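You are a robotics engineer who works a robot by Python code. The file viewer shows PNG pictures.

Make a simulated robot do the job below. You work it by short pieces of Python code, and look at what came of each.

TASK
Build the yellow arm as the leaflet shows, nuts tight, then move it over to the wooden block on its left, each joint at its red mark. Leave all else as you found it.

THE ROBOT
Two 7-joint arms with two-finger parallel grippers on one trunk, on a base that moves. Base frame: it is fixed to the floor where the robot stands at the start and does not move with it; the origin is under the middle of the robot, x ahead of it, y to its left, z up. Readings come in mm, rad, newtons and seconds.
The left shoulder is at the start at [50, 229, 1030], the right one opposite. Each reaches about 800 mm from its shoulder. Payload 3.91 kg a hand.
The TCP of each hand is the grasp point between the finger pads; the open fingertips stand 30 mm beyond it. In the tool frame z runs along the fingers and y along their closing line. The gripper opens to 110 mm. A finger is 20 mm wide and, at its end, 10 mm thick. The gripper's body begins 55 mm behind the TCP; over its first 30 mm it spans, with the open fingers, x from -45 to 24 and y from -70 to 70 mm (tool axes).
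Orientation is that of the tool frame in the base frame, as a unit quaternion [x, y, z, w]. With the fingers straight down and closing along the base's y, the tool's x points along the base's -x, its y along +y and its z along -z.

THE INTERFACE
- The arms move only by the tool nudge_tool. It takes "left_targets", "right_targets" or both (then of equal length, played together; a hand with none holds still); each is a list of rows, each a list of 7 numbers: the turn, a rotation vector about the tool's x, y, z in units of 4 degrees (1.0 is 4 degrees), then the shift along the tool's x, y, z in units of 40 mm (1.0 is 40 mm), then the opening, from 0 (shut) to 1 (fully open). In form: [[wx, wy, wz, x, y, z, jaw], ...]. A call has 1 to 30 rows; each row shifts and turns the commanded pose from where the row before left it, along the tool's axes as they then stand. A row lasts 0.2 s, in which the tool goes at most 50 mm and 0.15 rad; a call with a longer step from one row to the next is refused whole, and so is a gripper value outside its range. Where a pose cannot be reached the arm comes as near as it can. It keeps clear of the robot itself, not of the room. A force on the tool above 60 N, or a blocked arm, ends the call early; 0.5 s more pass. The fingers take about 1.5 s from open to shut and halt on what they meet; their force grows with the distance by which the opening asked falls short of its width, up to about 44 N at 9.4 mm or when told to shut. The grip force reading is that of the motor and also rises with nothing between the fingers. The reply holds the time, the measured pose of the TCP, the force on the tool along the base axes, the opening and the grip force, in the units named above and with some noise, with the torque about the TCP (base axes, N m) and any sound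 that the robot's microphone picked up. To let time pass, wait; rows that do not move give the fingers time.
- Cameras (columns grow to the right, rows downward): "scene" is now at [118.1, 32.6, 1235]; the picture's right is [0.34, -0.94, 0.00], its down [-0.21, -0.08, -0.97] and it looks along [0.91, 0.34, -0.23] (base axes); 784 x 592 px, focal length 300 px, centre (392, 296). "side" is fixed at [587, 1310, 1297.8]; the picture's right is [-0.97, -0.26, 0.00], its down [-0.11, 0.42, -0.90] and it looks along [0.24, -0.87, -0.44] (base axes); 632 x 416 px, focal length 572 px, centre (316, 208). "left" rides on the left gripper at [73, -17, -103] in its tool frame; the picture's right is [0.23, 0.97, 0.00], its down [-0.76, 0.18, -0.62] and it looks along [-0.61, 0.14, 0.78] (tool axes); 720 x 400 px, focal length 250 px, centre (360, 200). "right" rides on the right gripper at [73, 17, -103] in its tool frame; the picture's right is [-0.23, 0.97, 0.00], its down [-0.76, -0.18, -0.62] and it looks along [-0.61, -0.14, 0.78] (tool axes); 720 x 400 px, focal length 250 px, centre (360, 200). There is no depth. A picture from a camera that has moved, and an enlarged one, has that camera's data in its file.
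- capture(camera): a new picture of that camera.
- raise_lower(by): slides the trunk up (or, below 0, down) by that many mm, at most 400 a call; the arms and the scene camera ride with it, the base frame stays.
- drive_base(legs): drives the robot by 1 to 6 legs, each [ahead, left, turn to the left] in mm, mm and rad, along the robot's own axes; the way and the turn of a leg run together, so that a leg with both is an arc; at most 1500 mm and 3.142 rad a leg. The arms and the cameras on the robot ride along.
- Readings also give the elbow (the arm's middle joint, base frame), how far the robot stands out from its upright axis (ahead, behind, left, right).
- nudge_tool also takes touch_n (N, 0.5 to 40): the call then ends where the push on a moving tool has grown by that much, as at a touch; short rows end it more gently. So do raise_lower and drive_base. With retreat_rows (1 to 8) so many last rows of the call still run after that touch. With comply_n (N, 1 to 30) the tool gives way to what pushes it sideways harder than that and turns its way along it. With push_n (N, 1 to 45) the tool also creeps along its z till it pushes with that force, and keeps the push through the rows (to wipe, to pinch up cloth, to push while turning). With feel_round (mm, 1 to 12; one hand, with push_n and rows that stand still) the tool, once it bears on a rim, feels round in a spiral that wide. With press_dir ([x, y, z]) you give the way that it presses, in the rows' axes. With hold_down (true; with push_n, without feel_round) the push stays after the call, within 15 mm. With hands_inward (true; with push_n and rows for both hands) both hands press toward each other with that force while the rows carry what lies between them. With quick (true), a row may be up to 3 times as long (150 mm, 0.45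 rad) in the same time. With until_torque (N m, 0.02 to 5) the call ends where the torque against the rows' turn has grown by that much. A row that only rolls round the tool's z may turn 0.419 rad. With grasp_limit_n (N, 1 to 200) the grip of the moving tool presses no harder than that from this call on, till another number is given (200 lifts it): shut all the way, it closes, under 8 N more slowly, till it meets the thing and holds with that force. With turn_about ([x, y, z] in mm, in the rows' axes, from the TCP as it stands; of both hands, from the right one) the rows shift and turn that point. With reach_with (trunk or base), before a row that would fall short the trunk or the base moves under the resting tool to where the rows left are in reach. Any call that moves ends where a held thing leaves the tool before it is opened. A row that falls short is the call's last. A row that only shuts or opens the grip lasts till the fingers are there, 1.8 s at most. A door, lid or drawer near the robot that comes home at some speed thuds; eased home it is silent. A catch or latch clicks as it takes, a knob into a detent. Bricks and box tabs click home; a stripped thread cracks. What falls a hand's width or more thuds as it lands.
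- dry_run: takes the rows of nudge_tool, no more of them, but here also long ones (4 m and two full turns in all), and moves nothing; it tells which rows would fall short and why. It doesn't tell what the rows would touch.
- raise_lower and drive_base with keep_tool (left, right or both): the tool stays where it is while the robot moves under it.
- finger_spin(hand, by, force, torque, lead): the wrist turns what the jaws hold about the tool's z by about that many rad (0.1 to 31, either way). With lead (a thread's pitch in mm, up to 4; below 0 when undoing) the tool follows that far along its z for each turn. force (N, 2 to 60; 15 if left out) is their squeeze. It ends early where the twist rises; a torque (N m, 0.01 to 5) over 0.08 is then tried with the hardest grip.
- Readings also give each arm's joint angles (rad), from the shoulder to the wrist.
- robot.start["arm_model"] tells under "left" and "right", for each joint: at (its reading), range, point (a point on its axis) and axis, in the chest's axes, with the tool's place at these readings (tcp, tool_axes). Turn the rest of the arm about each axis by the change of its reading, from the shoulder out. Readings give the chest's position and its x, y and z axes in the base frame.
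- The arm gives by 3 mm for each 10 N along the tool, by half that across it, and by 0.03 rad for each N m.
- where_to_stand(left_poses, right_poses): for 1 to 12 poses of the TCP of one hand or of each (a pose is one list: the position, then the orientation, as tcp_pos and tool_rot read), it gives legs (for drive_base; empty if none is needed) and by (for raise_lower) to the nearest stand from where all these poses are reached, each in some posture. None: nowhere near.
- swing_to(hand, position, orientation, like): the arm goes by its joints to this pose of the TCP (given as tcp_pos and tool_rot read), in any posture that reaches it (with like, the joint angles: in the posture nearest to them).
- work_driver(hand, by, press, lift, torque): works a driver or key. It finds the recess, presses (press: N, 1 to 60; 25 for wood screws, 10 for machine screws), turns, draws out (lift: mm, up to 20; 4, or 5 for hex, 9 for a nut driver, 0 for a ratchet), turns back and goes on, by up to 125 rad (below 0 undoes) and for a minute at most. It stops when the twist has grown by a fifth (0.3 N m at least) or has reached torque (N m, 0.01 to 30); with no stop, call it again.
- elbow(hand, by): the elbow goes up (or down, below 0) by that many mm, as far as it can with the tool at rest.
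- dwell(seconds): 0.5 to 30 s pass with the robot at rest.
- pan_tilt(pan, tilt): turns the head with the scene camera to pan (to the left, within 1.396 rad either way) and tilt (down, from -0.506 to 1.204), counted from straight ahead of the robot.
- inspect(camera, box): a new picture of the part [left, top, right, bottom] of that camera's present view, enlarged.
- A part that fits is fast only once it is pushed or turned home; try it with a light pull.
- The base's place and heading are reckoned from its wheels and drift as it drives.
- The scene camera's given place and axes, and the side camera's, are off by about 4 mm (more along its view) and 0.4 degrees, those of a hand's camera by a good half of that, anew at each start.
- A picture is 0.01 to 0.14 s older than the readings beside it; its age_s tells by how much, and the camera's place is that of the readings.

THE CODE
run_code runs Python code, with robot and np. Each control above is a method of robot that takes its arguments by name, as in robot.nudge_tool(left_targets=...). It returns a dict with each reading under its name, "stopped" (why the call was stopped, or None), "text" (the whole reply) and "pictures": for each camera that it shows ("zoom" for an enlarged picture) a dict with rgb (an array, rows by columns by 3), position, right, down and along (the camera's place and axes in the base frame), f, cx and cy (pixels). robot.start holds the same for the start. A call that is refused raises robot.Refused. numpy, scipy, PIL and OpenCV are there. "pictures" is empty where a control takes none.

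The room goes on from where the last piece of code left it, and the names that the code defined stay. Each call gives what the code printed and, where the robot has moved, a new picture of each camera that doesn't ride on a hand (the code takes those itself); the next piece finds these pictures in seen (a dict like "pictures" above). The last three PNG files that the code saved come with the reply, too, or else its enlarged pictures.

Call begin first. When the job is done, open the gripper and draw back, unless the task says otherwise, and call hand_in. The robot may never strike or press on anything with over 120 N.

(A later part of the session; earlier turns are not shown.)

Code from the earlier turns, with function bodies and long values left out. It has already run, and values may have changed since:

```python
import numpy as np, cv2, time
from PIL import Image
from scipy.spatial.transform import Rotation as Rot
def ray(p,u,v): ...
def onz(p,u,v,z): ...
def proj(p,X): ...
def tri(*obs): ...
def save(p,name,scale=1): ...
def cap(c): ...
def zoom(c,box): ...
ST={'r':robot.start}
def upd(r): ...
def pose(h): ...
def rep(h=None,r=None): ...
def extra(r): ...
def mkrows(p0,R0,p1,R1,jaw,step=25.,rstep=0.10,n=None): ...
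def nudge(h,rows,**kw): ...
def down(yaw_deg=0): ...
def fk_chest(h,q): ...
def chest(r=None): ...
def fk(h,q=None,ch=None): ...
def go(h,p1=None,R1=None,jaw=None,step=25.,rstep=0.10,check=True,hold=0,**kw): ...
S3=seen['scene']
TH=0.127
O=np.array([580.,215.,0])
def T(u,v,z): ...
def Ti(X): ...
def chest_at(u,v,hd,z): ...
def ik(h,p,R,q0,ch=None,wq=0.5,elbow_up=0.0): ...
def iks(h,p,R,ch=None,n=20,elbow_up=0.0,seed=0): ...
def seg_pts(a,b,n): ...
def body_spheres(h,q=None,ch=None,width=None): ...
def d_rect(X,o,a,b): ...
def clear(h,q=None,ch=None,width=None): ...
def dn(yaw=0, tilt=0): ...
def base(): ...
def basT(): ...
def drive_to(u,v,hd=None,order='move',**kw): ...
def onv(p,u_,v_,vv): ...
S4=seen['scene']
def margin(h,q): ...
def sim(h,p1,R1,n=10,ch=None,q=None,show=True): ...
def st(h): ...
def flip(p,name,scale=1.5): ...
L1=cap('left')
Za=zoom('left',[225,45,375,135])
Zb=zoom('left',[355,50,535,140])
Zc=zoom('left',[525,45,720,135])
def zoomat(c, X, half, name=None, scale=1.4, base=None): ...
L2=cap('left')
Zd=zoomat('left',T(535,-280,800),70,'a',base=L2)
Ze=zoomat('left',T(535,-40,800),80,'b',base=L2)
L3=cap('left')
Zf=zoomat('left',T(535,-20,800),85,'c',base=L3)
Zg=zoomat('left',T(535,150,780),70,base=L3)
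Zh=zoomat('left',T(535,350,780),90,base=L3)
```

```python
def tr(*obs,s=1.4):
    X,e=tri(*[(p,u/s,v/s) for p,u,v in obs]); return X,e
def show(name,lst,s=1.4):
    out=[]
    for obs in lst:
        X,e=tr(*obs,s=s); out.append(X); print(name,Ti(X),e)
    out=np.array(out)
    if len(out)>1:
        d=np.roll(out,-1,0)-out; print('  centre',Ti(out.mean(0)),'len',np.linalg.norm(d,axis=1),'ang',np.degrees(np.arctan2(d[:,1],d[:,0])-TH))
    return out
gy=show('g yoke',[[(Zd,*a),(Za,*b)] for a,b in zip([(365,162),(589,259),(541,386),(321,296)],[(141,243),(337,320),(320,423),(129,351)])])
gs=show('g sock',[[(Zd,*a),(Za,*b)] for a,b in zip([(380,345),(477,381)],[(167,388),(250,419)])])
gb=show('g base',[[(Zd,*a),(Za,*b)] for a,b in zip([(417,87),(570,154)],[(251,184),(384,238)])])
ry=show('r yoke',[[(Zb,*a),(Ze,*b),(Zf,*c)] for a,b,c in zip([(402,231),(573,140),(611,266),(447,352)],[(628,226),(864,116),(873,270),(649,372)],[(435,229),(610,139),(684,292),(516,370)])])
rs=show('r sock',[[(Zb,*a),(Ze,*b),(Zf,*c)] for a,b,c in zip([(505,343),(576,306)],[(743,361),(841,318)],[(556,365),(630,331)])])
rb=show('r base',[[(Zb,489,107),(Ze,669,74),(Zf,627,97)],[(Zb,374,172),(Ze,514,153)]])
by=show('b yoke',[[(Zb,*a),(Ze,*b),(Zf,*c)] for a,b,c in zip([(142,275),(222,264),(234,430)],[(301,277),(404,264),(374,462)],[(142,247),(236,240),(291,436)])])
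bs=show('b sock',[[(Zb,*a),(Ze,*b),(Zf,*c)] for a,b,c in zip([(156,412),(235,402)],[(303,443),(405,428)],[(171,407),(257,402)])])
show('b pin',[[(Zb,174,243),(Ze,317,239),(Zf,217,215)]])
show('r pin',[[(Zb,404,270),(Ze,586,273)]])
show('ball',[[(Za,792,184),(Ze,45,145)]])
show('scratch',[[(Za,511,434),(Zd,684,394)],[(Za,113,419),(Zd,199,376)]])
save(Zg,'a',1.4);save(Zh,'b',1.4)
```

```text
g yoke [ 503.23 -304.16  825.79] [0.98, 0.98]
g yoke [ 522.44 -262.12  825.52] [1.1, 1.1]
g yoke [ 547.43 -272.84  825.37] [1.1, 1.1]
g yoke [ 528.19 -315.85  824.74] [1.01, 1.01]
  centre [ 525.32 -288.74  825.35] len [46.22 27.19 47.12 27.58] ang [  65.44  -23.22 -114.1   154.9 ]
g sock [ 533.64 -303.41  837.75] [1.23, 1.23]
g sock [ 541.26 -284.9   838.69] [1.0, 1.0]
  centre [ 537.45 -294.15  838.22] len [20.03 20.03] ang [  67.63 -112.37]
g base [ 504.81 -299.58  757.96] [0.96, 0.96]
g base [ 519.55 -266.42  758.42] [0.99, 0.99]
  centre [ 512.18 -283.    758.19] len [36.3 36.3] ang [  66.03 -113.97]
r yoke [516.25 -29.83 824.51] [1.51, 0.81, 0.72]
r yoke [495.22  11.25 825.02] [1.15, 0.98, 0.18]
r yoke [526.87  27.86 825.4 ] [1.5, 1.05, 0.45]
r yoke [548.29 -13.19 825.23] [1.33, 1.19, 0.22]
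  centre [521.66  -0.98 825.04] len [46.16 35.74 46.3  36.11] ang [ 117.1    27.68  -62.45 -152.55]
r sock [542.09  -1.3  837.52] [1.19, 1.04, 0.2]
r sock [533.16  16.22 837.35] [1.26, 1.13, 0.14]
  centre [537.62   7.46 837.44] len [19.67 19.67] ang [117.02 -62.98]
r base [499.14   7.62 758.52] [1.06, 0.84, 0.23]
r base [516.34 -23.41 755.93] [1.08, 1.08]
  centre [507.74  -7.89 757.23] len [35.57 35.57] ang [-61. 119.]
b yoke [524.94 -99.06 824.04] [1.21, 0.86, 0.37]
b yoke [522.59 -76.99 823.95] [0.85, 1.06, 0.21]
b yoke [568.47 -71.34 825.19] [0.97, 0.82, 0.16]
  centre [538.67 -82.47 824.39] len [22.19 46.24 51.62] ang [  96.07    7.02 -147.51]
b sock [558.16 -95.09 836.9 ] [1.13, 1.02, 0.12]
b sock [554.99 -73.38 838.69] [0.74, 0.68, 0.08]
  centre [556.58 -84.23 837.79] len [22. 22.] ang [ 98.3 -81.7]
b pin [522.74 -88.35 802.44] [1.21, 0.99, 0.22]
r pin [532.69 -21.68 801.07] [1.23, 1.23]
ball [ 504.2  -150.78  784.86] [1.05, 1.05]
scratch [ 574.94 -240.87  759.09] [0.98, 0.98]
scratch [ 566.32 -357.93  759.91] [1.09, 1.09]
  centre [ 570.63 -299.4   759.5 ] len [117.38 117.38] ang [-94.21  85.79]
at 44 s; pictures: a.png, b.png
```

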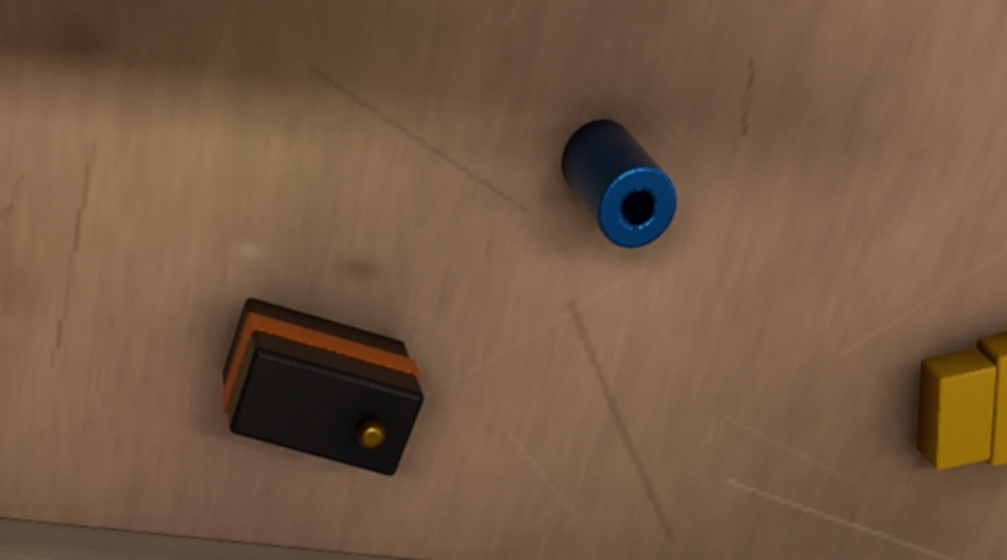

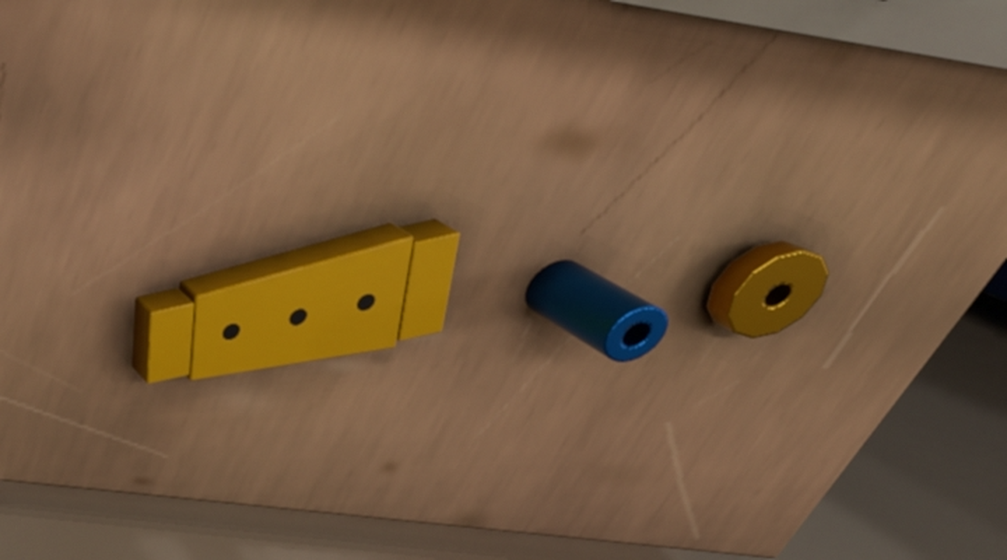

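```python
ZT=758.
eR=onz(L1,217/1.5,184/1.5,ZT);eL=onz(L1,1038/1.5,191/1.5,ZT)
TH_old,O_old=TH,O.copy()
d=eL-eR; TH=float(np.arctan2(d[1],d[0])-np.pi/2); print(np.degrees(TH-TH_old),np.linalg.norm(d))
mid=(eL+eR)/2
O=np.r_[mid[:2]-610*np.array([np.cos(TH),np.sin(TH)])-10*np.array([-np.sin(TH),np.cos(TH)]),0]
print('sign top',Ti(onz(L1,152/1.5,2/1.5,1025)),Ti(onz(L1,1000/1.5,2/1.5,1025)))
print('feet',[Ti(onz(L1,u/1.5,v/1.5,ZT)) for u,v in [(382,51),(792,51),(850,40)]])
print('FR by scene',Ti(onz(S4,370,379,ZT)),'BR',Ti(onz(S4,208,305,ZT)))
print('base',basT())
for n,a in dict(g=gy,r=ry).items(): print(n,Ti(a.mean(0)))
print('b',Ti((by[0]+by[2])/2))
sv=show('servo',[[(Zb,*a),(Zg,*b)] for a,b in zip([(790,306),(910,327),(877,389),(760,368)],[(257,348),(424,397),(393,475),(230,430)])])
shaft=show('shaft',[[(Zb,873,358),(Zg,372,434)]])
sp1=show('sp1',[[(Zc,143,203),(Zg,637,207)]])
sp2=show('sp2',[[(Zc,789,277),(Zh,637,334)]])
nut4=show('nut',[[(Zc,897,233),(Zh,777,294)]])
lk=show('link',[[(Zc,*a),(Zh,*b)] for a,b in zip([(305,302),(602,206),(575,295),(292,369)],[(152,310),(460,233),(443,331),(149,382)])])
lkb=show('linkbody',[[(Zc,*a),(Zh,*b)] for a,b in zip([(347,289),(558,213),(529,313),(334,362)],[(196,296),(413,236),(397,346),(192,379)])])
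z=zoom('side',[130,0,280,100]);save(z,'a',1.4)
```

```text
-2.442181345645036 1051.8502378130347
sign top [ 426.85 -268.64 1025.  ] [ 423.41   80.71 1025.  ]
feet [array([ 466.75, -271.52,  758.  ]), array([462.66, 153.22, 758.  ]), array([452.73, 208.53, 758.  ])]
FR by scene [   8.71 -515.45  758.  ] BR [ 606.29 -503.73  758.  ]
base (np.float64(-231.1345440300765), np.float64(-68.69667239594773), np.float64(-73.81850118626754))
g [ 545.32 -266.52  825.35]
r [529.4   20.83 825.04]
b [558.01 -62.25 824.61]
servo [551.33 118.65 794.56] [0.39, 0.39]
servo [557.6  156.91 794.55] [0.89, 0.89]
servo [575.67 153.55 795.64] [0.68, 0.68]
servo [569.4  115.36 795.67] [0.5, 0.5]
  centre [563.5  136.12 795.11] len [38.77 18.41 38.7  18.4 ] ang [ 80.7  -10.55 -99.32 169.66]
shaft [565.08 146.16 799.86] [0.86, 0.86]
sp1 [512.73 190.48 800.31] [0.92, 0.92]
sp2 [532.03 402.27 799.69] [1.06, 1.06]
nut [524.35 457.03 774.22] [0.65, 0.65]
link [548.02 279.54 772.24] [0.86, 0.86]
link [517.88 358.22 772.01] [0.75, 0.75]
link [544.6  366.78 773.82] [0.89, 0.89]
link [569.52 287.09 772.74] [0.53, 0.53]
  centre [545.   322.91 772.7 ] len [84.25 28.12 83.5  22.8 ] ang [ 110.96   17.75  -72.63 -160.65]
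linkbody [543.17 290.73 772.52] [0.33, 0.33]
linkbody [519.95 345.08 772.45] [0.74, 0.74]
linkbody [550.55 355.93 773.26] [0.85, 0.85]
linkbody [566.65 298.87 774.24] [0.61, 0.61]
  centre [545.08 322.65 773.11] len [59.11 32.48 59.29 24.91] ang [ 113.14   19.52  -74.24 -160.87]
at 44 s; pictures: a.png
```

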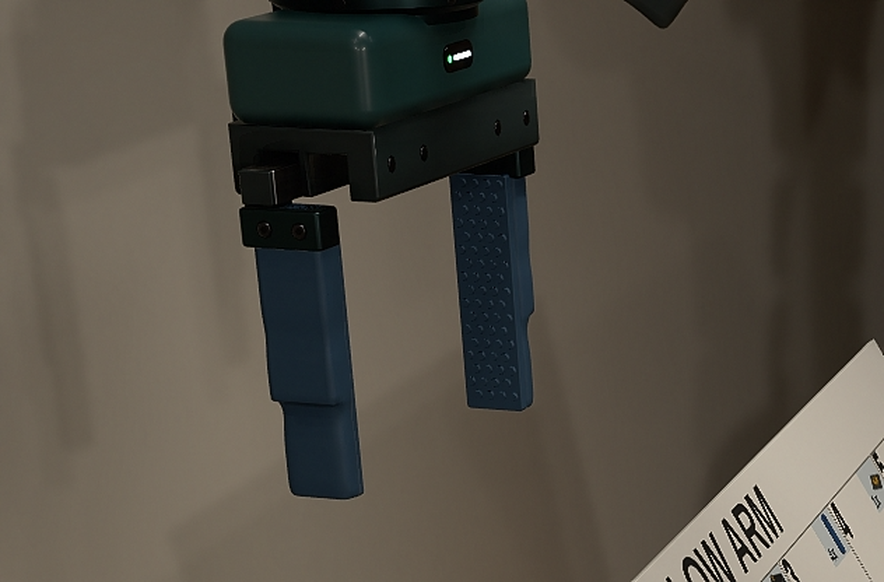

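```python
WALL=610
RECT={'sign1':(np.array([271.,-272,758]),np.array([0,426.,0]),np.array([156.,0,268])),
      'sign2':(np.array([309.,208,758]),np.array([0,305.,0]),np.array([108.,0,190]))}
ballX=tr((Za,792,184),(Ze,45,145))[0]; print('ball',Ti(ballX))
def tipgrasp(P_tip,R): return np.array(P_tip)-R.apply([0,0,30])
G={'red':(T(529.4,20.8,808),29.7),'blue':(T(558,-62.3,812),9.5),'green':(T(545.3,-266.5,808),-22),'ball':(ballX+[0,0,-10],0),'servo':(T(563.5,136,772),-9.5)}
bu,bv,bh=basT()
q0=np.array(ST['r']['left_joint angles'])
for n,(P,yaw) in G.items():
  for tilt in (0,8):
    for cz in (1150,1220):
        R=dn(yaw,tilt); ch=chest_at(bu,bv,bh,cz)
        q,e,er=ik('left',tipgrasp(P,R),R,[-0.6,2,0,0.9,2.5,-1,0],ch,wq=0.3,elbow_up=0.03)
        c=clear('left',q,ch,70)
        print(n,tilt,cz,q,round(e,1),c['sign1'],c['wall'])
```

```text
ball [ 518.34 -129.58  784.86]
red 0 1150 [-0.11  1.86 -1.24  1.07  2.85 -0.82  0.53] 0.3 (34, 'fore') (9, 'body')
red 0 1220 [-0.49  1.68 -0.87  0.92  2.85 -0.77  0.52] 0.4 (37, 'fore') (9, 'body')
red 8 1150 [-0.05  1.94 -1.32  1.26  2.85 -0.56  0.55] 0.2 (19, 'fore') (22, 'body')
red 8 1220 [-0.22  1.75 -1.18  1.12  2.85 -0.5   0.54] 0.3 (22, 'fore') (23, 'body')
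blue 0 1150 [-0.72  1.86 -0.59  0.89  2.85 -0.92  0.31] 0.4 (45, 'fore') (-4, 'body')
blue 0 1220 [ 1.45  1.43 -2.56  0.71  2.55 -0.93  0.39] 0.3 (45, 'fore') (-4, 'body')
blue 8 1150 [-0.55  1.94 -0.81  1.12  2.85 -0.65  0.35] 0.3 (37, 'fore') (9, 'body')
blue 8 1220 [-1.04  1.82 -0.34  0.97  2.85 -0.6   0.34] 0.4 (40, 'fore') (10, 'body')
green 0 1150 [-1.14  2.1  -0.    0.89  2.69 -0.92  0.18] 22.4 (32, 'cam') (16, 'body')
green 0 1220 [-1.14  2.05 -0.    1.05  2.6  -0.72  0.25] 57.2 (0, 'cam') (39, 'body')
green 8 1150 [-1.14  2.13 -0.02  0.95  2.59 -0.78  0.29] 6.4 (22, 'fore') (17, 'body')
green 8 1220 [-1.14  2.06 -0.    1.11  2.43 -0.59  0.41] 44.6 (4, 'cam') (40, 'body')
ball 0 1150 [-0.93  1.97 -0.4   1.08  2.85 -0.75  0.3 ] 0.3 (10, 'fore') (45, 'body')
ball 0 1220 [ 1.47  1.36 -2.56  0.89  2.43 -0.79  0.47] 0.3 (9, 'fore') (45, 'body')
ball 8 1150 [-0.84  2.04 -0.55  1.27  2.85 -0.49  0.36] 0.2 (-6, 'fore') (58, 'body')
ball 8 1220 [ 1.59  1.46 -2.56  1.1   2.01 -0.65  0.78] 0.1 (-6, 'fore') (58, 'body')
servo 0 1150 [-0.56  1.42 -0.73  0.28  2.85 -1.17 -0.45] 2.2 (-18, 'fore') (-8, 'body')
servo 0 1220 [-0.24  1.26 -0.89  0.15  2.68 -1.1  -0.45] 17.1 (-14, 'fore') (7, 'body')
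servo 8 1150 [-1.14  1.13  0.86  0.71  1.69 -1.09 -0.13] 0.2 (-25, 'fore') (3, 'body')
servo 8 1220 [-0.51  1.33 -0.76  0.39  2.85 -0.86 -0.47] 1.4 (-9, 'fore') (5, 'body')
at 44 s; pictures: none, as the robot has not moved
```

```python
def Ti0(X):
    c,s=np.cos(TH_old),np.sin(TH_old);d=np.array(X)-O_old; return np.array([c*d[0]+s*d[1],-s*d[0]+c*d[1],X[2]])
for n,(u,v,z) in dict(bFL=(279,400,770),bFR=(470,441,770),bBR=(472,377,770),baseFL=(400,405,820),baseFR=(464,417,820),baseBR=(467,372,820),baseBL=(408,363,820),blockFL=(287,361,866),blockFR=(320,367,866),blockBR=(328,346,866),clawL=(487,377,775),clawR=(523,379,775),clawT=(511,424,770),plate1=(193,366,762),plate2=(239,376,762),plate3=(264,338,762),plate4=(222,331,762),link=(271,368,770),spa=(251,387,798),spb=(270,335,798),n1=(243,319,772),n2=(283,327,772),n3=(311,333,772)).items(): print(n,Ti0(onz(S3,u,v,z)))
```

```text
bFL [ 32.93 241.88 770.  ]
bFR [  29.25 -203.99  770.  ]
bBR [ 189.07 -206.33  770.  ]
baseFL [ 53.72 -45.66 820.  ]
baseFR [  54.85 -182.43  820.  ]
baseBR [ 166.97 -186.01  820.  ]
baseBL [163.5  -44.94 820.  ]
blockFL [ 81.95 220.57 866.  ]
blockFR [ 82.12 141.5  866.  ]
blockBR [140.72 144.69 866.  ]
clawL [ 193.35 -242.31  775.  ]
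clawR [ 205.74 -330.09  775.  ]
clawT [  85.16 -293.15  770.  ]
plate1 [ 78.85 513.17 762.  ]
plate2 [ 76.29 377.34 762.  ]
plate3 [202.91 377.57 762.  ]
plate4 [201.88 511.32 762.  ]
link [110.49 303.98 770.  ]
spa [ 37.6  307.88 798.  ]
spb [191.31 341.74 798.  ]
n1 [249.81 469.17 772.  ]
n2 [244.86 337.02 772.  ]
n3 [240.14 247.89 772.  ]
at 44 s; pictures: none, as the robot has not moved
```

```python
def draw(p,pts,name,scale=1.0,lines=None,col=(255,0,0)):
    im=np.ascontiguousarray(p['rgb']).astype(np.uint8)
    if scale!=1: im=cv2.resize(im,None,fx=scale,fy=scale,interpolation=cv2.INTER_CUBIC)
    for X in pts:
        u,v=proj(p,X)*scale; cv2.drawMarker(im,(int(round(u)),int(round(v))),col,cv2.MARKER_CROSS,9,1)
    for a,b in lines or []:
        a=proj(p,a)*scale;b=proj(p,b)*scale; cv2.line(im,tuple((a*16).astype(int)),tuple((b*16).astype(int)),col,1,cv2.LINE_AA,4)
    Image.fromarray(im).save(name+'.png')
r=go('left',T(480,20,1090),dn(0)); st('left')
r=go('left',T(470,100,1060+25),dn(0)); st('left')
upd(robot.pan_tilt(pan=1.2,tilt=0.3))
Sx=cap('scene')
p,R=pose('left')
z=zoomat('scene',p+[0,0,100],110,base=Sx)
draw(z,[p+R.apply(a) for a in ([0,0,0],[73,-17,-103],[100,-17,-103],[0,0,-55],[0,0,-190],[0,0,30])],'a',1.4)
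z=zoom('side',[130,0,330,130])
draw(z,[p+R.apply(a) for a in ([0,0,0],[73,-17,-103],[100,-17,-103],[0,0,-55],[-45,0,-70],[0,0,30])],'b',1.4)
```

```text
>> left joints allow a turn about the tool's z of: [3.491, -2.967]
left T [ 481.37   18.77 1089.  ] x [-1.0, 0.0, 0.002] z [-0.002, 0.01, -1.0] F [ 0.5 -0.6  0.1] w 110.4 f 0.0 q [ 0.65  2.2  -1.41  1.46  2.21 -1.07  0.42] cz 1279.8
  >> left joints allow a turn about the tool's z of: [3.316, -3.142]
left T [ 468.72   99.42 1084.5 ] x [-1.0, 0.004, 0.0] z [-0.0, -0.002, -1.0] F [-0.2 -0.2 -0.1] w 110.4 f 0.1 q [ 0.79  2.29 -1.62  1.42  2.24 -1.06  0.22] cz 1279.8
at 48 s; pictures: scene, side, a.png, b.png
```

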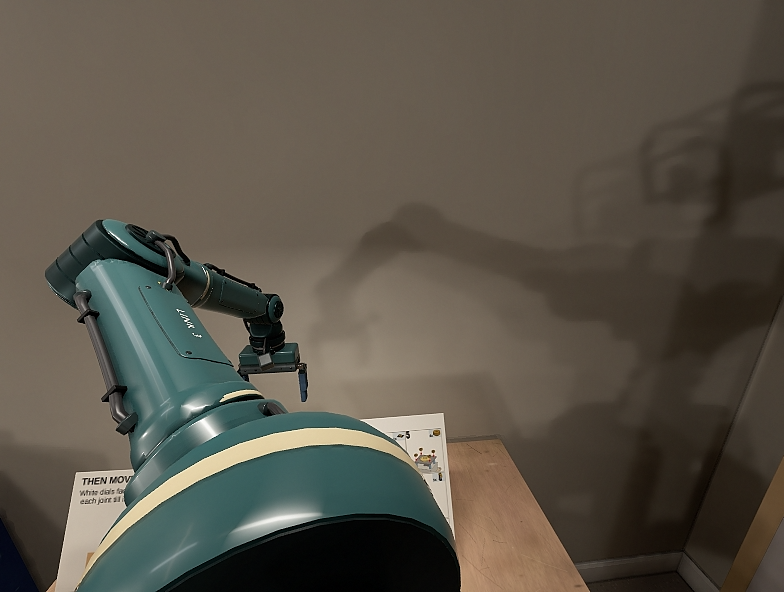

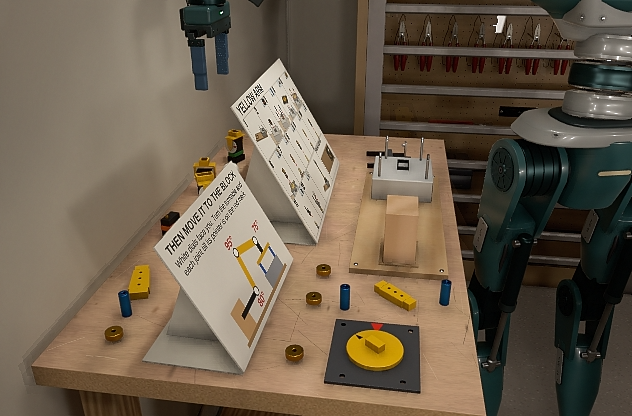

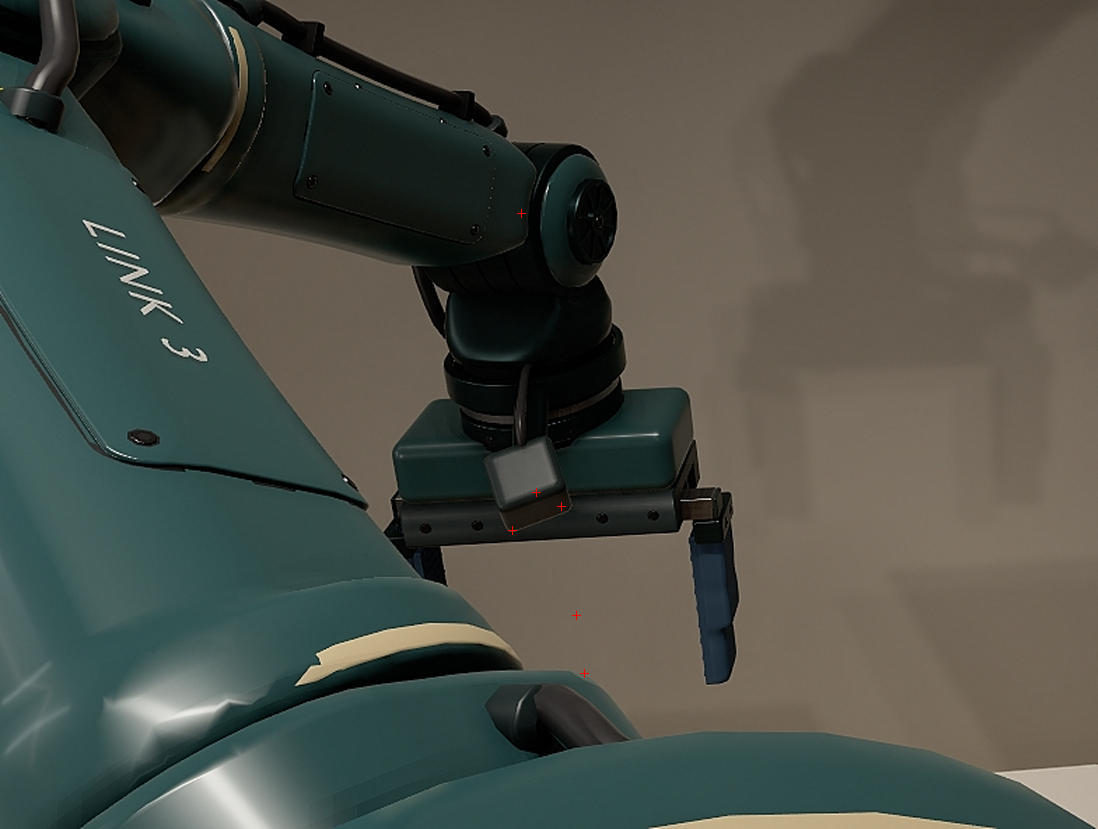

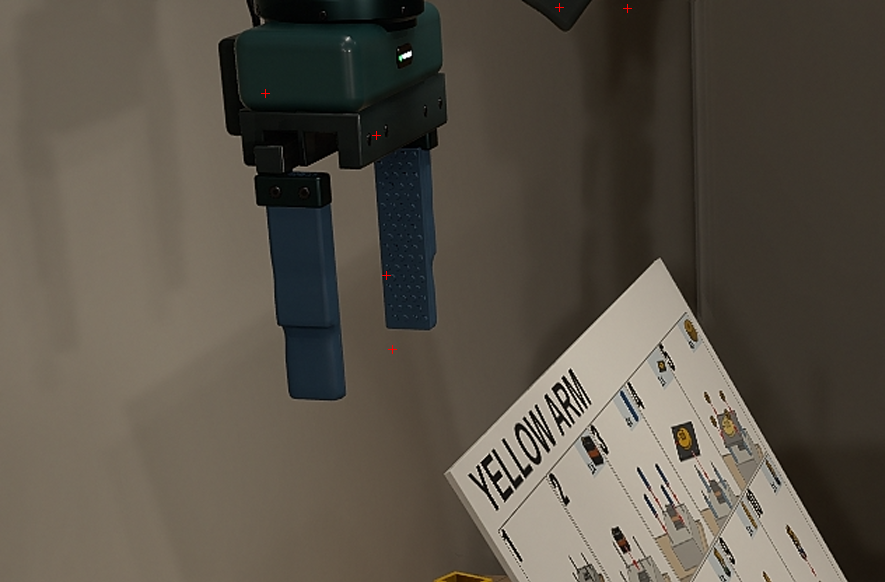

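```python
def body_spheres(h,q=None,ch=None,width=None):
    P,R,pts=fk(h,q,ch); S=[]
    for X in seg_pts(pts[1],pts[3],8): S.append((X,48,'upper'))
    for X in seg_pts(pts[3],pts[5],20): S.append((X,35,'fore'))
    ax=np.cross(pts[5]-pts[4],R[:,2]); ax/=np.linalg.norm(ax)+1e-9
    for s in (-20,20): S.append((pts[5]+ax*s,33,'wristj'))
    for X in seg_pts(pts[5],P-R[:,2]*125,3): S.append((X,40,'wrist'))
    for x in (-14,14):
        for y in (-60,-20,20,60):
            for z in (-65,-100): S.append((P+R@[x,y,z],11,'body'))
    for y in (-15,15):
        for z in (-65,-95): S.append((P+R@[-35,y,z],10,'box'))
    S.append((P+R@[83,-19 if h=='left' else 19,-116],26,'cam'))
    w=(ST['r'][h+'_grip_width'] if width is None else width)/2+6
    for y in (-w,w):
        for z in (-40,-20,0,20): S.append((P+R@[0,y,z],10,'finger'))
    return S
def jw(mm): return float(np.clip(mm/110.,0,1))
r=go('left',T(545,20,1090),dn(25),jaw=jw(72)); st('left'); print(clear('left'))
r=upd(robot.raise_lower(by=-100,keep_tool='left')); extra(r); print(r['stopped'],r['stands out']); st('left'); print(clear('left'))
q=sim('left',T(535,20,900),dn(27),5)
```

```text
>> left joints allow a turn about the tool's z of: [3.84, -2.443]
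left T [ 547.73   20.18 1090.3 ] x [-0.905, -0.426, 0.002] z [-0.002, -0.002, -1.0] F [-0.3 -0.8 -0.1] w 72.4 f 0.1 q [ 0.59  2.   -1.32  1.05  2.26 -1.21  0.71] cz 1279.8
{'sign1': (101, 'finger'), 'sign2': (214, 'finger'), 'wall': (14, 'body')}
None [477.0, 295.0, 817.0, 494.0]
left T [ 546.72   20.16 1091.4 ] x [-0.905, -0.426, 0.001] z [0.0, -0.002, -1.0] F [-0.6  0.3  0.3] w 72.4 f 0.2 q [ 0.48  2.11 -1.11  0.99  2.28 -1.42  0.68] cz 1180.9
{'sign1': (100, 'finger'), 'sign2': (212, 'finger'), 'wall': (15, 'body')}
1 [ 0.52  2.08 -1.2   1.04  2.28 -1.33  0.71] 0.0 0.0 {'sign1': (88, 'finger'), 'sign2': (193, 'finger'), 'wall': (17, 'body')}
2 [ 0.54  2.05 -1.28  1.08  2.29 -1.24  0.72] 0.0 0.0 {'sign1': (81, 'body'), 'sign2': (179, 'finger'), 'wall': (19, 'body')}
3 [ 0.56  2.   -1.36  1.1   2.3  -1.15  0.73] 0.0 0.0 {'sign1': (55, 'cam'), 'sign2': (172, 'finger'), 'wall': (21, 'body')}
4 [ 0.57  1.95 -1.44  1.1   2.32 -1.06  0.73] 0.0 0.0 {'sign1': (27, 'cam'), 'sign2': (160, 'body'), 'wall': (23, 'body')}
5 [ 0.58  1.88 -1.52  1.08  2.35 -0.98  0.72] 0.0 0.0 {'sign1': (18, 'cam'), 'sign2': (151, 'body'), 'wall': (24, 'body')}
at 51 s; pictures: scene, side
```

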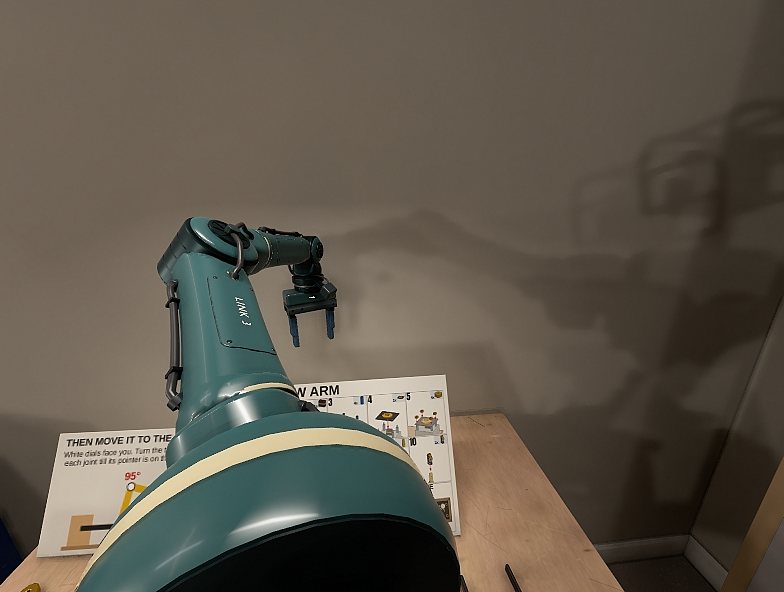

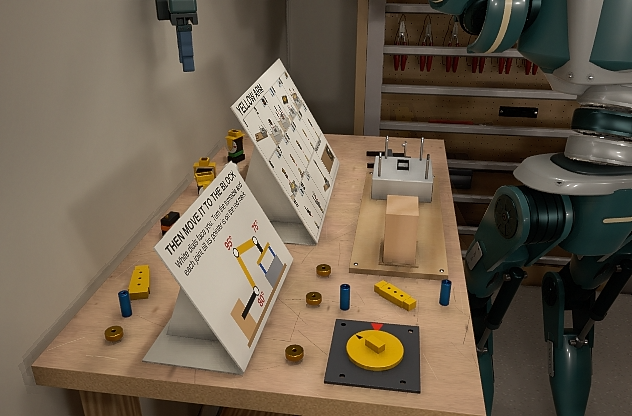

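```python
def mv(h,p1,R1=None,jaw=None,minc=4,touch=6,seg=45,quiet=False):
    # guarded move in pieces, clearance checked from the true joint angles
    p,R=pose(h); R1=R if R1 is None else R1; p1=np.array(p1,float)
    n=max(1,int(np.ceil(np.linalg.norm(p1-p)/seg))); rv=(R.inv()*R1).as_rotvec()
    for i in range(1,n+1):
        pi=p+(p1-p)*i/n; Ri=R*Rot.from_rotvec(rv*i/n)
        q,e,er=ik(h,pi,Ri,ST['r'][h+'_joint angles'],wq=1.0)
        c=clear(h,q); m=min(v[0] for v in c.values())
        if m<minc: print('would be too near',i,n,c); return False
        kw={'touch_n':touch} if touch else {}
        r=go(h,pi,Ri,jaw,step=15,**kw)
        if not quiet: print(Ti(pose(h)[0]),clear(h))
        if r['stopped']: return False
    return True
def extra(r):
    known=('t:','left_','right_','trunk travel','robot x','stands out','chest ','head pan','at ','left joints allow','right joints allow')
    for l in r['text'].splitlines():
        if not l.startswith(known): print('  >>',l)
mv('left',T(538,20,920),dn(28)); st('left')
z=zoom('side',[130,20,330,200]); save(z,'a',1.4)
z=zoom('side',[420,170,570,300]); save(z,'b',1.0)
Lr=cap('left'); save(Lr,'c',1.4)
```

```text
[ 544.86   19.52 1048.1 ] {'sign1': (88, 'finger'), 'sign2': (191, 'finger'), 'wall': (17, 'body')}
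[ 541.71   20.29 1006.5 ] {'sign1': (75, 'body'), 'sign2': (176, 'finger'), 'wall': (19, 'body')}
[540.51  20.29 963.3 ] {'sign1': (44, 'cam'), 'sign2': (169, 'body'), 'wall': (20, 'body')}
[537.56  21.04 919.5 ] {'sign1': (20, 'cam'), 'sign2': (154, 'body'), 'wall': (22, 'body')}
left T [537.56  21.04 919.5 ] x [-0.883, -0.469, -0.001] z [0.002, -0.002, -1.0] F [-0.2  0.4 -0.3] w 72.4 f 0.0 q [ 0.63  1.91 -1.5   1.08  2.31 -1.04  0.75] cz 1180.8
at 60 s; pictures: scene, side, a.png, b.png, c.png
```

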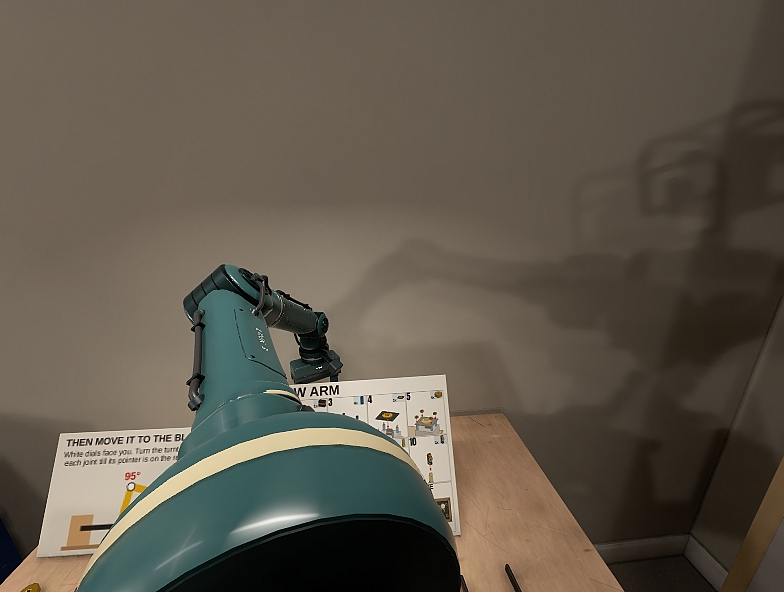

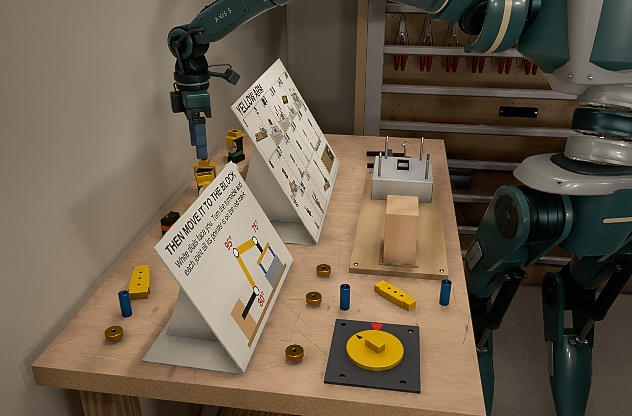

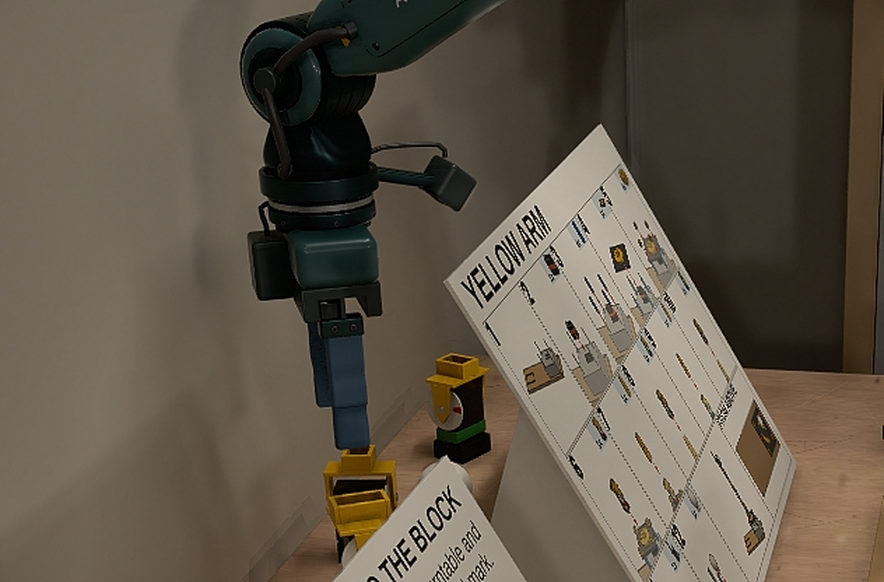

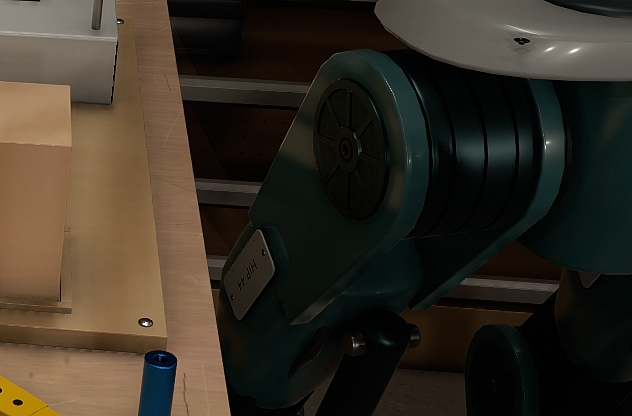

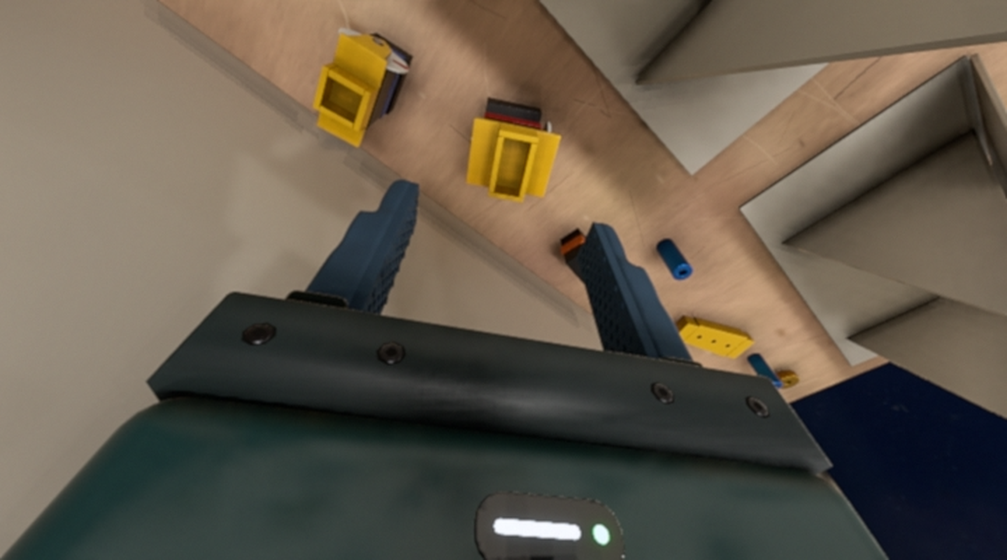

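```python
Z=zoomat('left',T(529,21,820),62,base=Lr)
draw(Z,list(ry)+list(rs),'a',1.4)
q=sim('left',T(529,21,838),dn(29.7),3)
```

```text
1 [ 0.63  1.87 -1.56  1.07  2.34 -0.98  0.74] 0.0 0.0 {'sign1': (21, 'cam'), 'sign2': (149, 'body'), 'wall': (24, 'body')}
2 [ 0.64  1.82 -1.62  1.05  2.38 -0.92  0.74] 0.0 0.0 {'sign1': (32, 'cam'), 'sign2': (149, 'body'), 'wall': (26, 'body')}
3 [ 0.63  1.76 -1.69  1.02  2.43 -0.87  0.72] 0.0 0.0 {'sign1': (29, 'fore'), 'sign2': (148, 'body'), 'wall': (28, 'body')}
at 60 s; pictures: a.png
```

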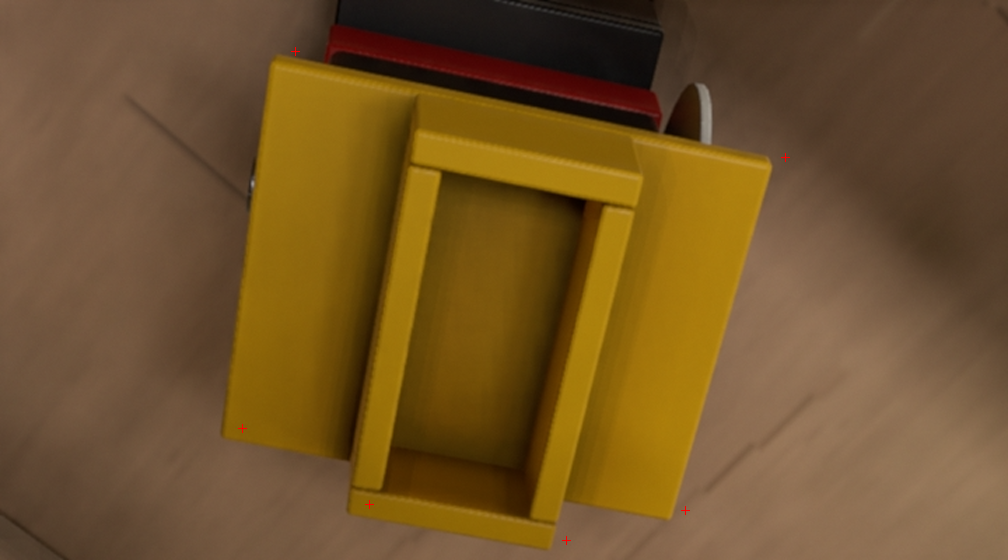

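```python
def grip(h,mm=0,limit=None,n=1):
    kw={} if limit is None else {'grasp_limit_n':limit}
    r=nudge(h,[[0,0,0,0,0,0,jw(mm)]]*(n+2),**kw)
    print('grip',r[h+'_grip_width'],r[h+'_finger_force'],'F',r[h+'_contact_force'],r['stopped']); return r
c=np.mean([onz(Z,u/1.4,v/1.4,825) for u,v in [(273,58),(771,160),(671,519),(222,437)]],0); print(Ti(c))
ok=mv('left',[c[0],c[1],875],dn(29.7))
ok=ok and mv('left',[c[0],c[1],838],dn(29.7),touch=4)
st('left')
if ok: grip('left',0,20)
save(cap('left'),'a',1.4)
```

```text
[531.05  20.08 825.  ]
[530.88  17.99 874.5 ] {'sign1': (26, 'cam'), 'sign2': (150, 'body'), 'wall': (27, 'body')}
[532.    20.51 837.9 ] {'sign1': (29, 'fore'), 'sign2': (148, 'body'), 'wall': (27, 'body')}
left T [532.    20.51 837.9 ] x [-0.866, -0.5, -0.001] z [-0.001, 0.004, -1.0] F [0.1 0.3 0.2] w 72.4 f 0.0 q [ 0.65  1.75 -1.7   1.    2.43 -0.87  0.72] cz 1180.8
grip 46.3 21.3 F [0.1, -0.1, -0.5] None
at 66 s; pictures: scene, side, a.png
```

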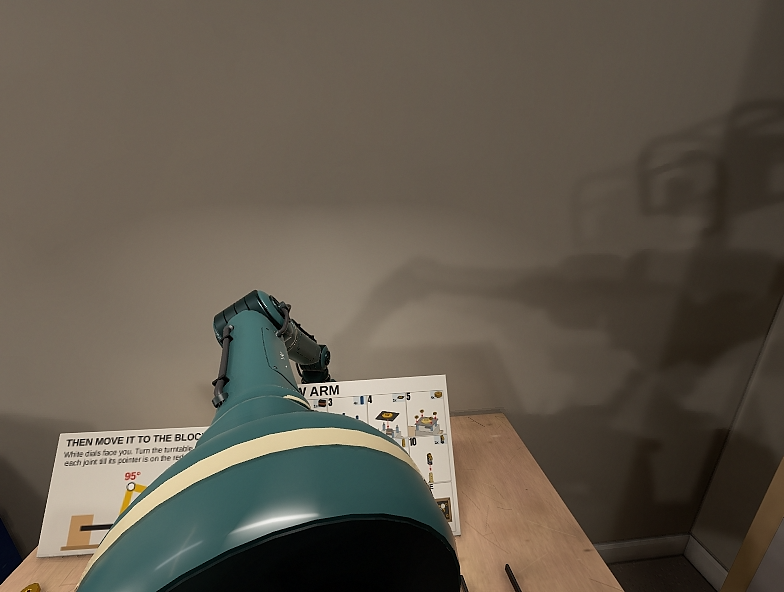

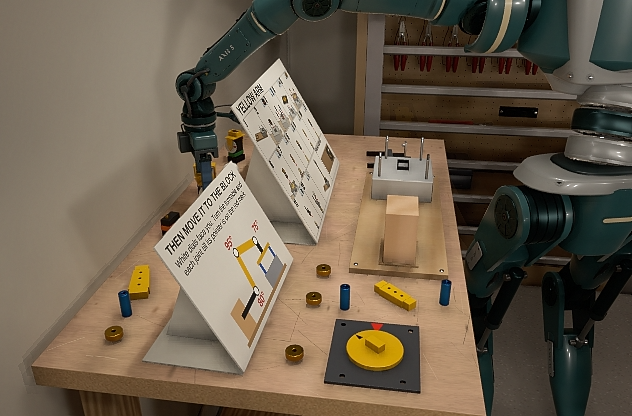

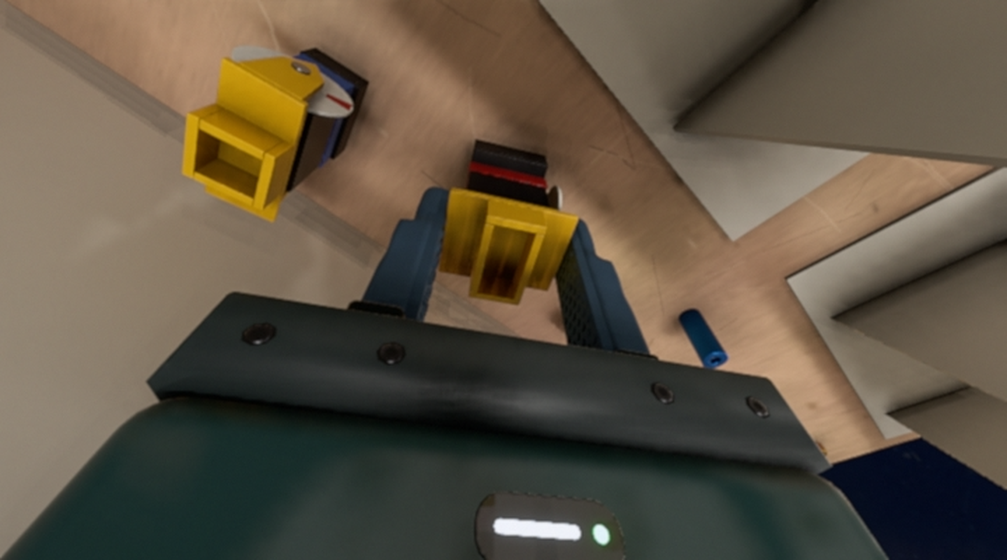

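```python
ok=mv('left',T(534,20,870),quiet=True)
ok=ok and mv('left',T(540,20,910),quiet=True)
ok=ok and mv('left',T(538,20,1000),touch=None,quiet=True)
ok=ok and mv('left',T(530,20,1140),touch=None,quiet=True)
st('left')
q=sim('left',T(250,-430,1140),dn(30),4)
q=sim('left',T(90,-440,840),dn(30),4,q=q)
```

```text
left T [ 529.51   20.72 1139.9 ] x [-0.866, -0.5, -0.001] z [-0.001, 0.004, -1.0] F [ 1.2 -0.2  0. ] w 46.7 f 21.6 q [ 0.46  2.21 -1.04  1.03  2.29 -1.5   0.78] cz 1178.6
1 [ 0.37  2.35 -0.86  1.46  2.33 -1.37  1.15] 0.0 0.0 {'sign1': (85, 'finger'), 'sign2': (315, 'finger'), 'wall': (98, 'body')}
2 [ 0.15  2.42 -0.56  1.66  2.42 -1.27  1.45] 0.0 0.0 {'sign1': (86, 'finger'), 'sign2': (416, 'finger'), 'wall': (168, 'body')}
3 [-0.16  2.55 -0.24  1.68  2.57 -1.19  1.67] 0.0 0.0 {'sign1': (140, 'finger'), 'sign2': (490, 'upper'), 'wall': (237, 'body')}
4 [-0.49  2.56  0.24  1.5   2.48 -1.28  1.98] 0.0 0.0 {'sign1': (241, 'finger'), 'sign2': (493, 'upper'), 'wall': (307, 'body')}
1 [-0.58  2.56  0.27  1.68  2.4  -1.07  2.14] 0.0 0.0 {'sign1': (240, 'finger'), 'sign2': (493, 'upper'), 'wall': (347, 'body')}
2 [-0.76  2.56  0.36  1.78  2.24 -0.91  2.35] 0.0 0.0 {'sign1': (238, 'finger'), 'sign2': (492, 'upper'), 'wall': (345, 'upper')}
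3 [-1.01  2.56  0.51  1.8   1.98 -0.82  2.61] 0.0 0.0 {'sign1': (237, 'finger'), 'sign2': (491, 'upper'), 'wall': (336, 'upper')}
4 [-1.14  2.56  0.54  1.87  1.77 -0.7   2.82] 33.4 0.046 {'sign1': (227, 'finger'), 'sign2': (489, 'upper'), 'wall': (333, 'upper')}
at 76 s; pictures: scene, side
```

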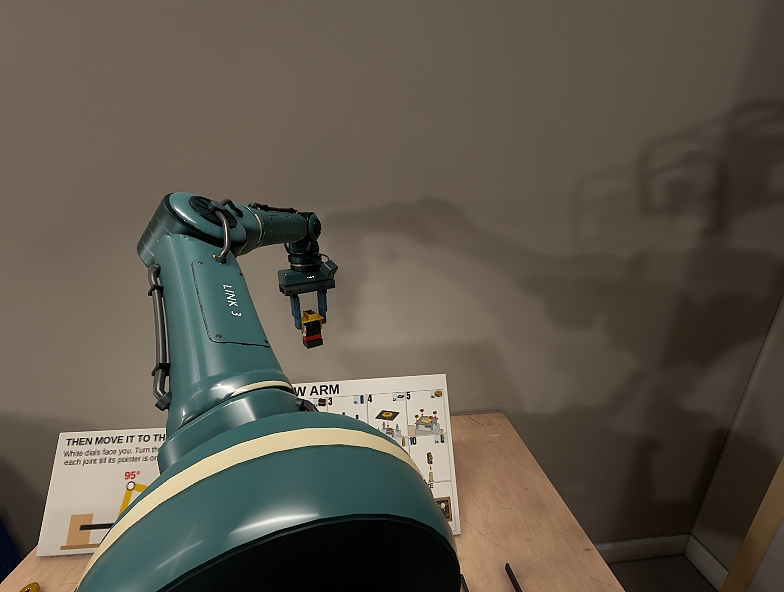

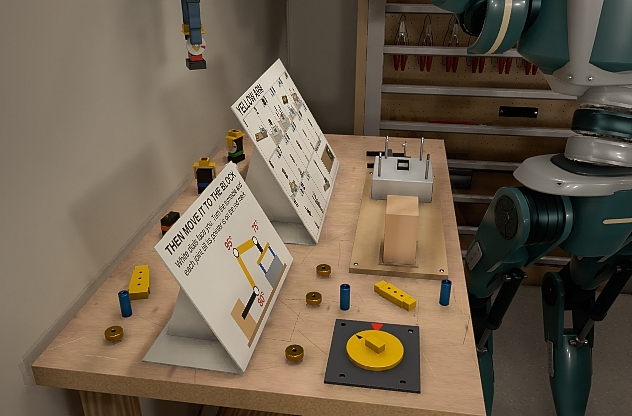

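```python
def RT(axis,deg):
    return Rot.from_euler('z',TH)*Rot.from_euler(axis,deg,degrees=True)*Rot.from_euler('z',-TH)
r=go('left',T(450,40,1150),dn(0))
z=zoom('side',[160,0,270,72]); save(z,'a',1.3)
Rv=RT('x',75)*dn(0)
q=sim('left',T(450,130,1110),Rv,3)
r=go('left',T(450,130,1110),Rv); st('left')
p,R=pose('left')
z=zoomat('side',p+R.apply([0,0,70]),53,'b',1.3)
```

```text
1 [ 0.5   2.45 -1.14  1.55  1.97 -1.48  0.52] 0.0 0.0 {'sign1': (72, 'finger'), 'sign2': (202, 'finger'), 'wall': (117, 'box')}
2 [ 0.26  2.4  -1.16  1.62  1.74 -1.51  0.68] 0.0 0.0 {'sign1': (55, 'finger'), 'sign2': (172, 'finger'), 'wall': (115, 'wristj')}
3 [ 0.02  2.28 -1.18  1.63  1.52 -1.6   0.87] 0.0 0.0 {'sign1': (33, 'body'), 'sign2': (138, 'finger'), 'wall': (112, 'wristj')}
left T [ 450.82  129.84 1108.3 ] x [-1.0, -0.006, 0.006] z [-0.008, 0.965, -0.262] F [ 0.5  0.6 -0.6] w 46.7 f 21.1 q [ 0.04  2.27 -1.18  1.63  1.52 -1.61  0.87] cz 1181.4
at 81 s; pictures: scene, side, a.png, b.png
```

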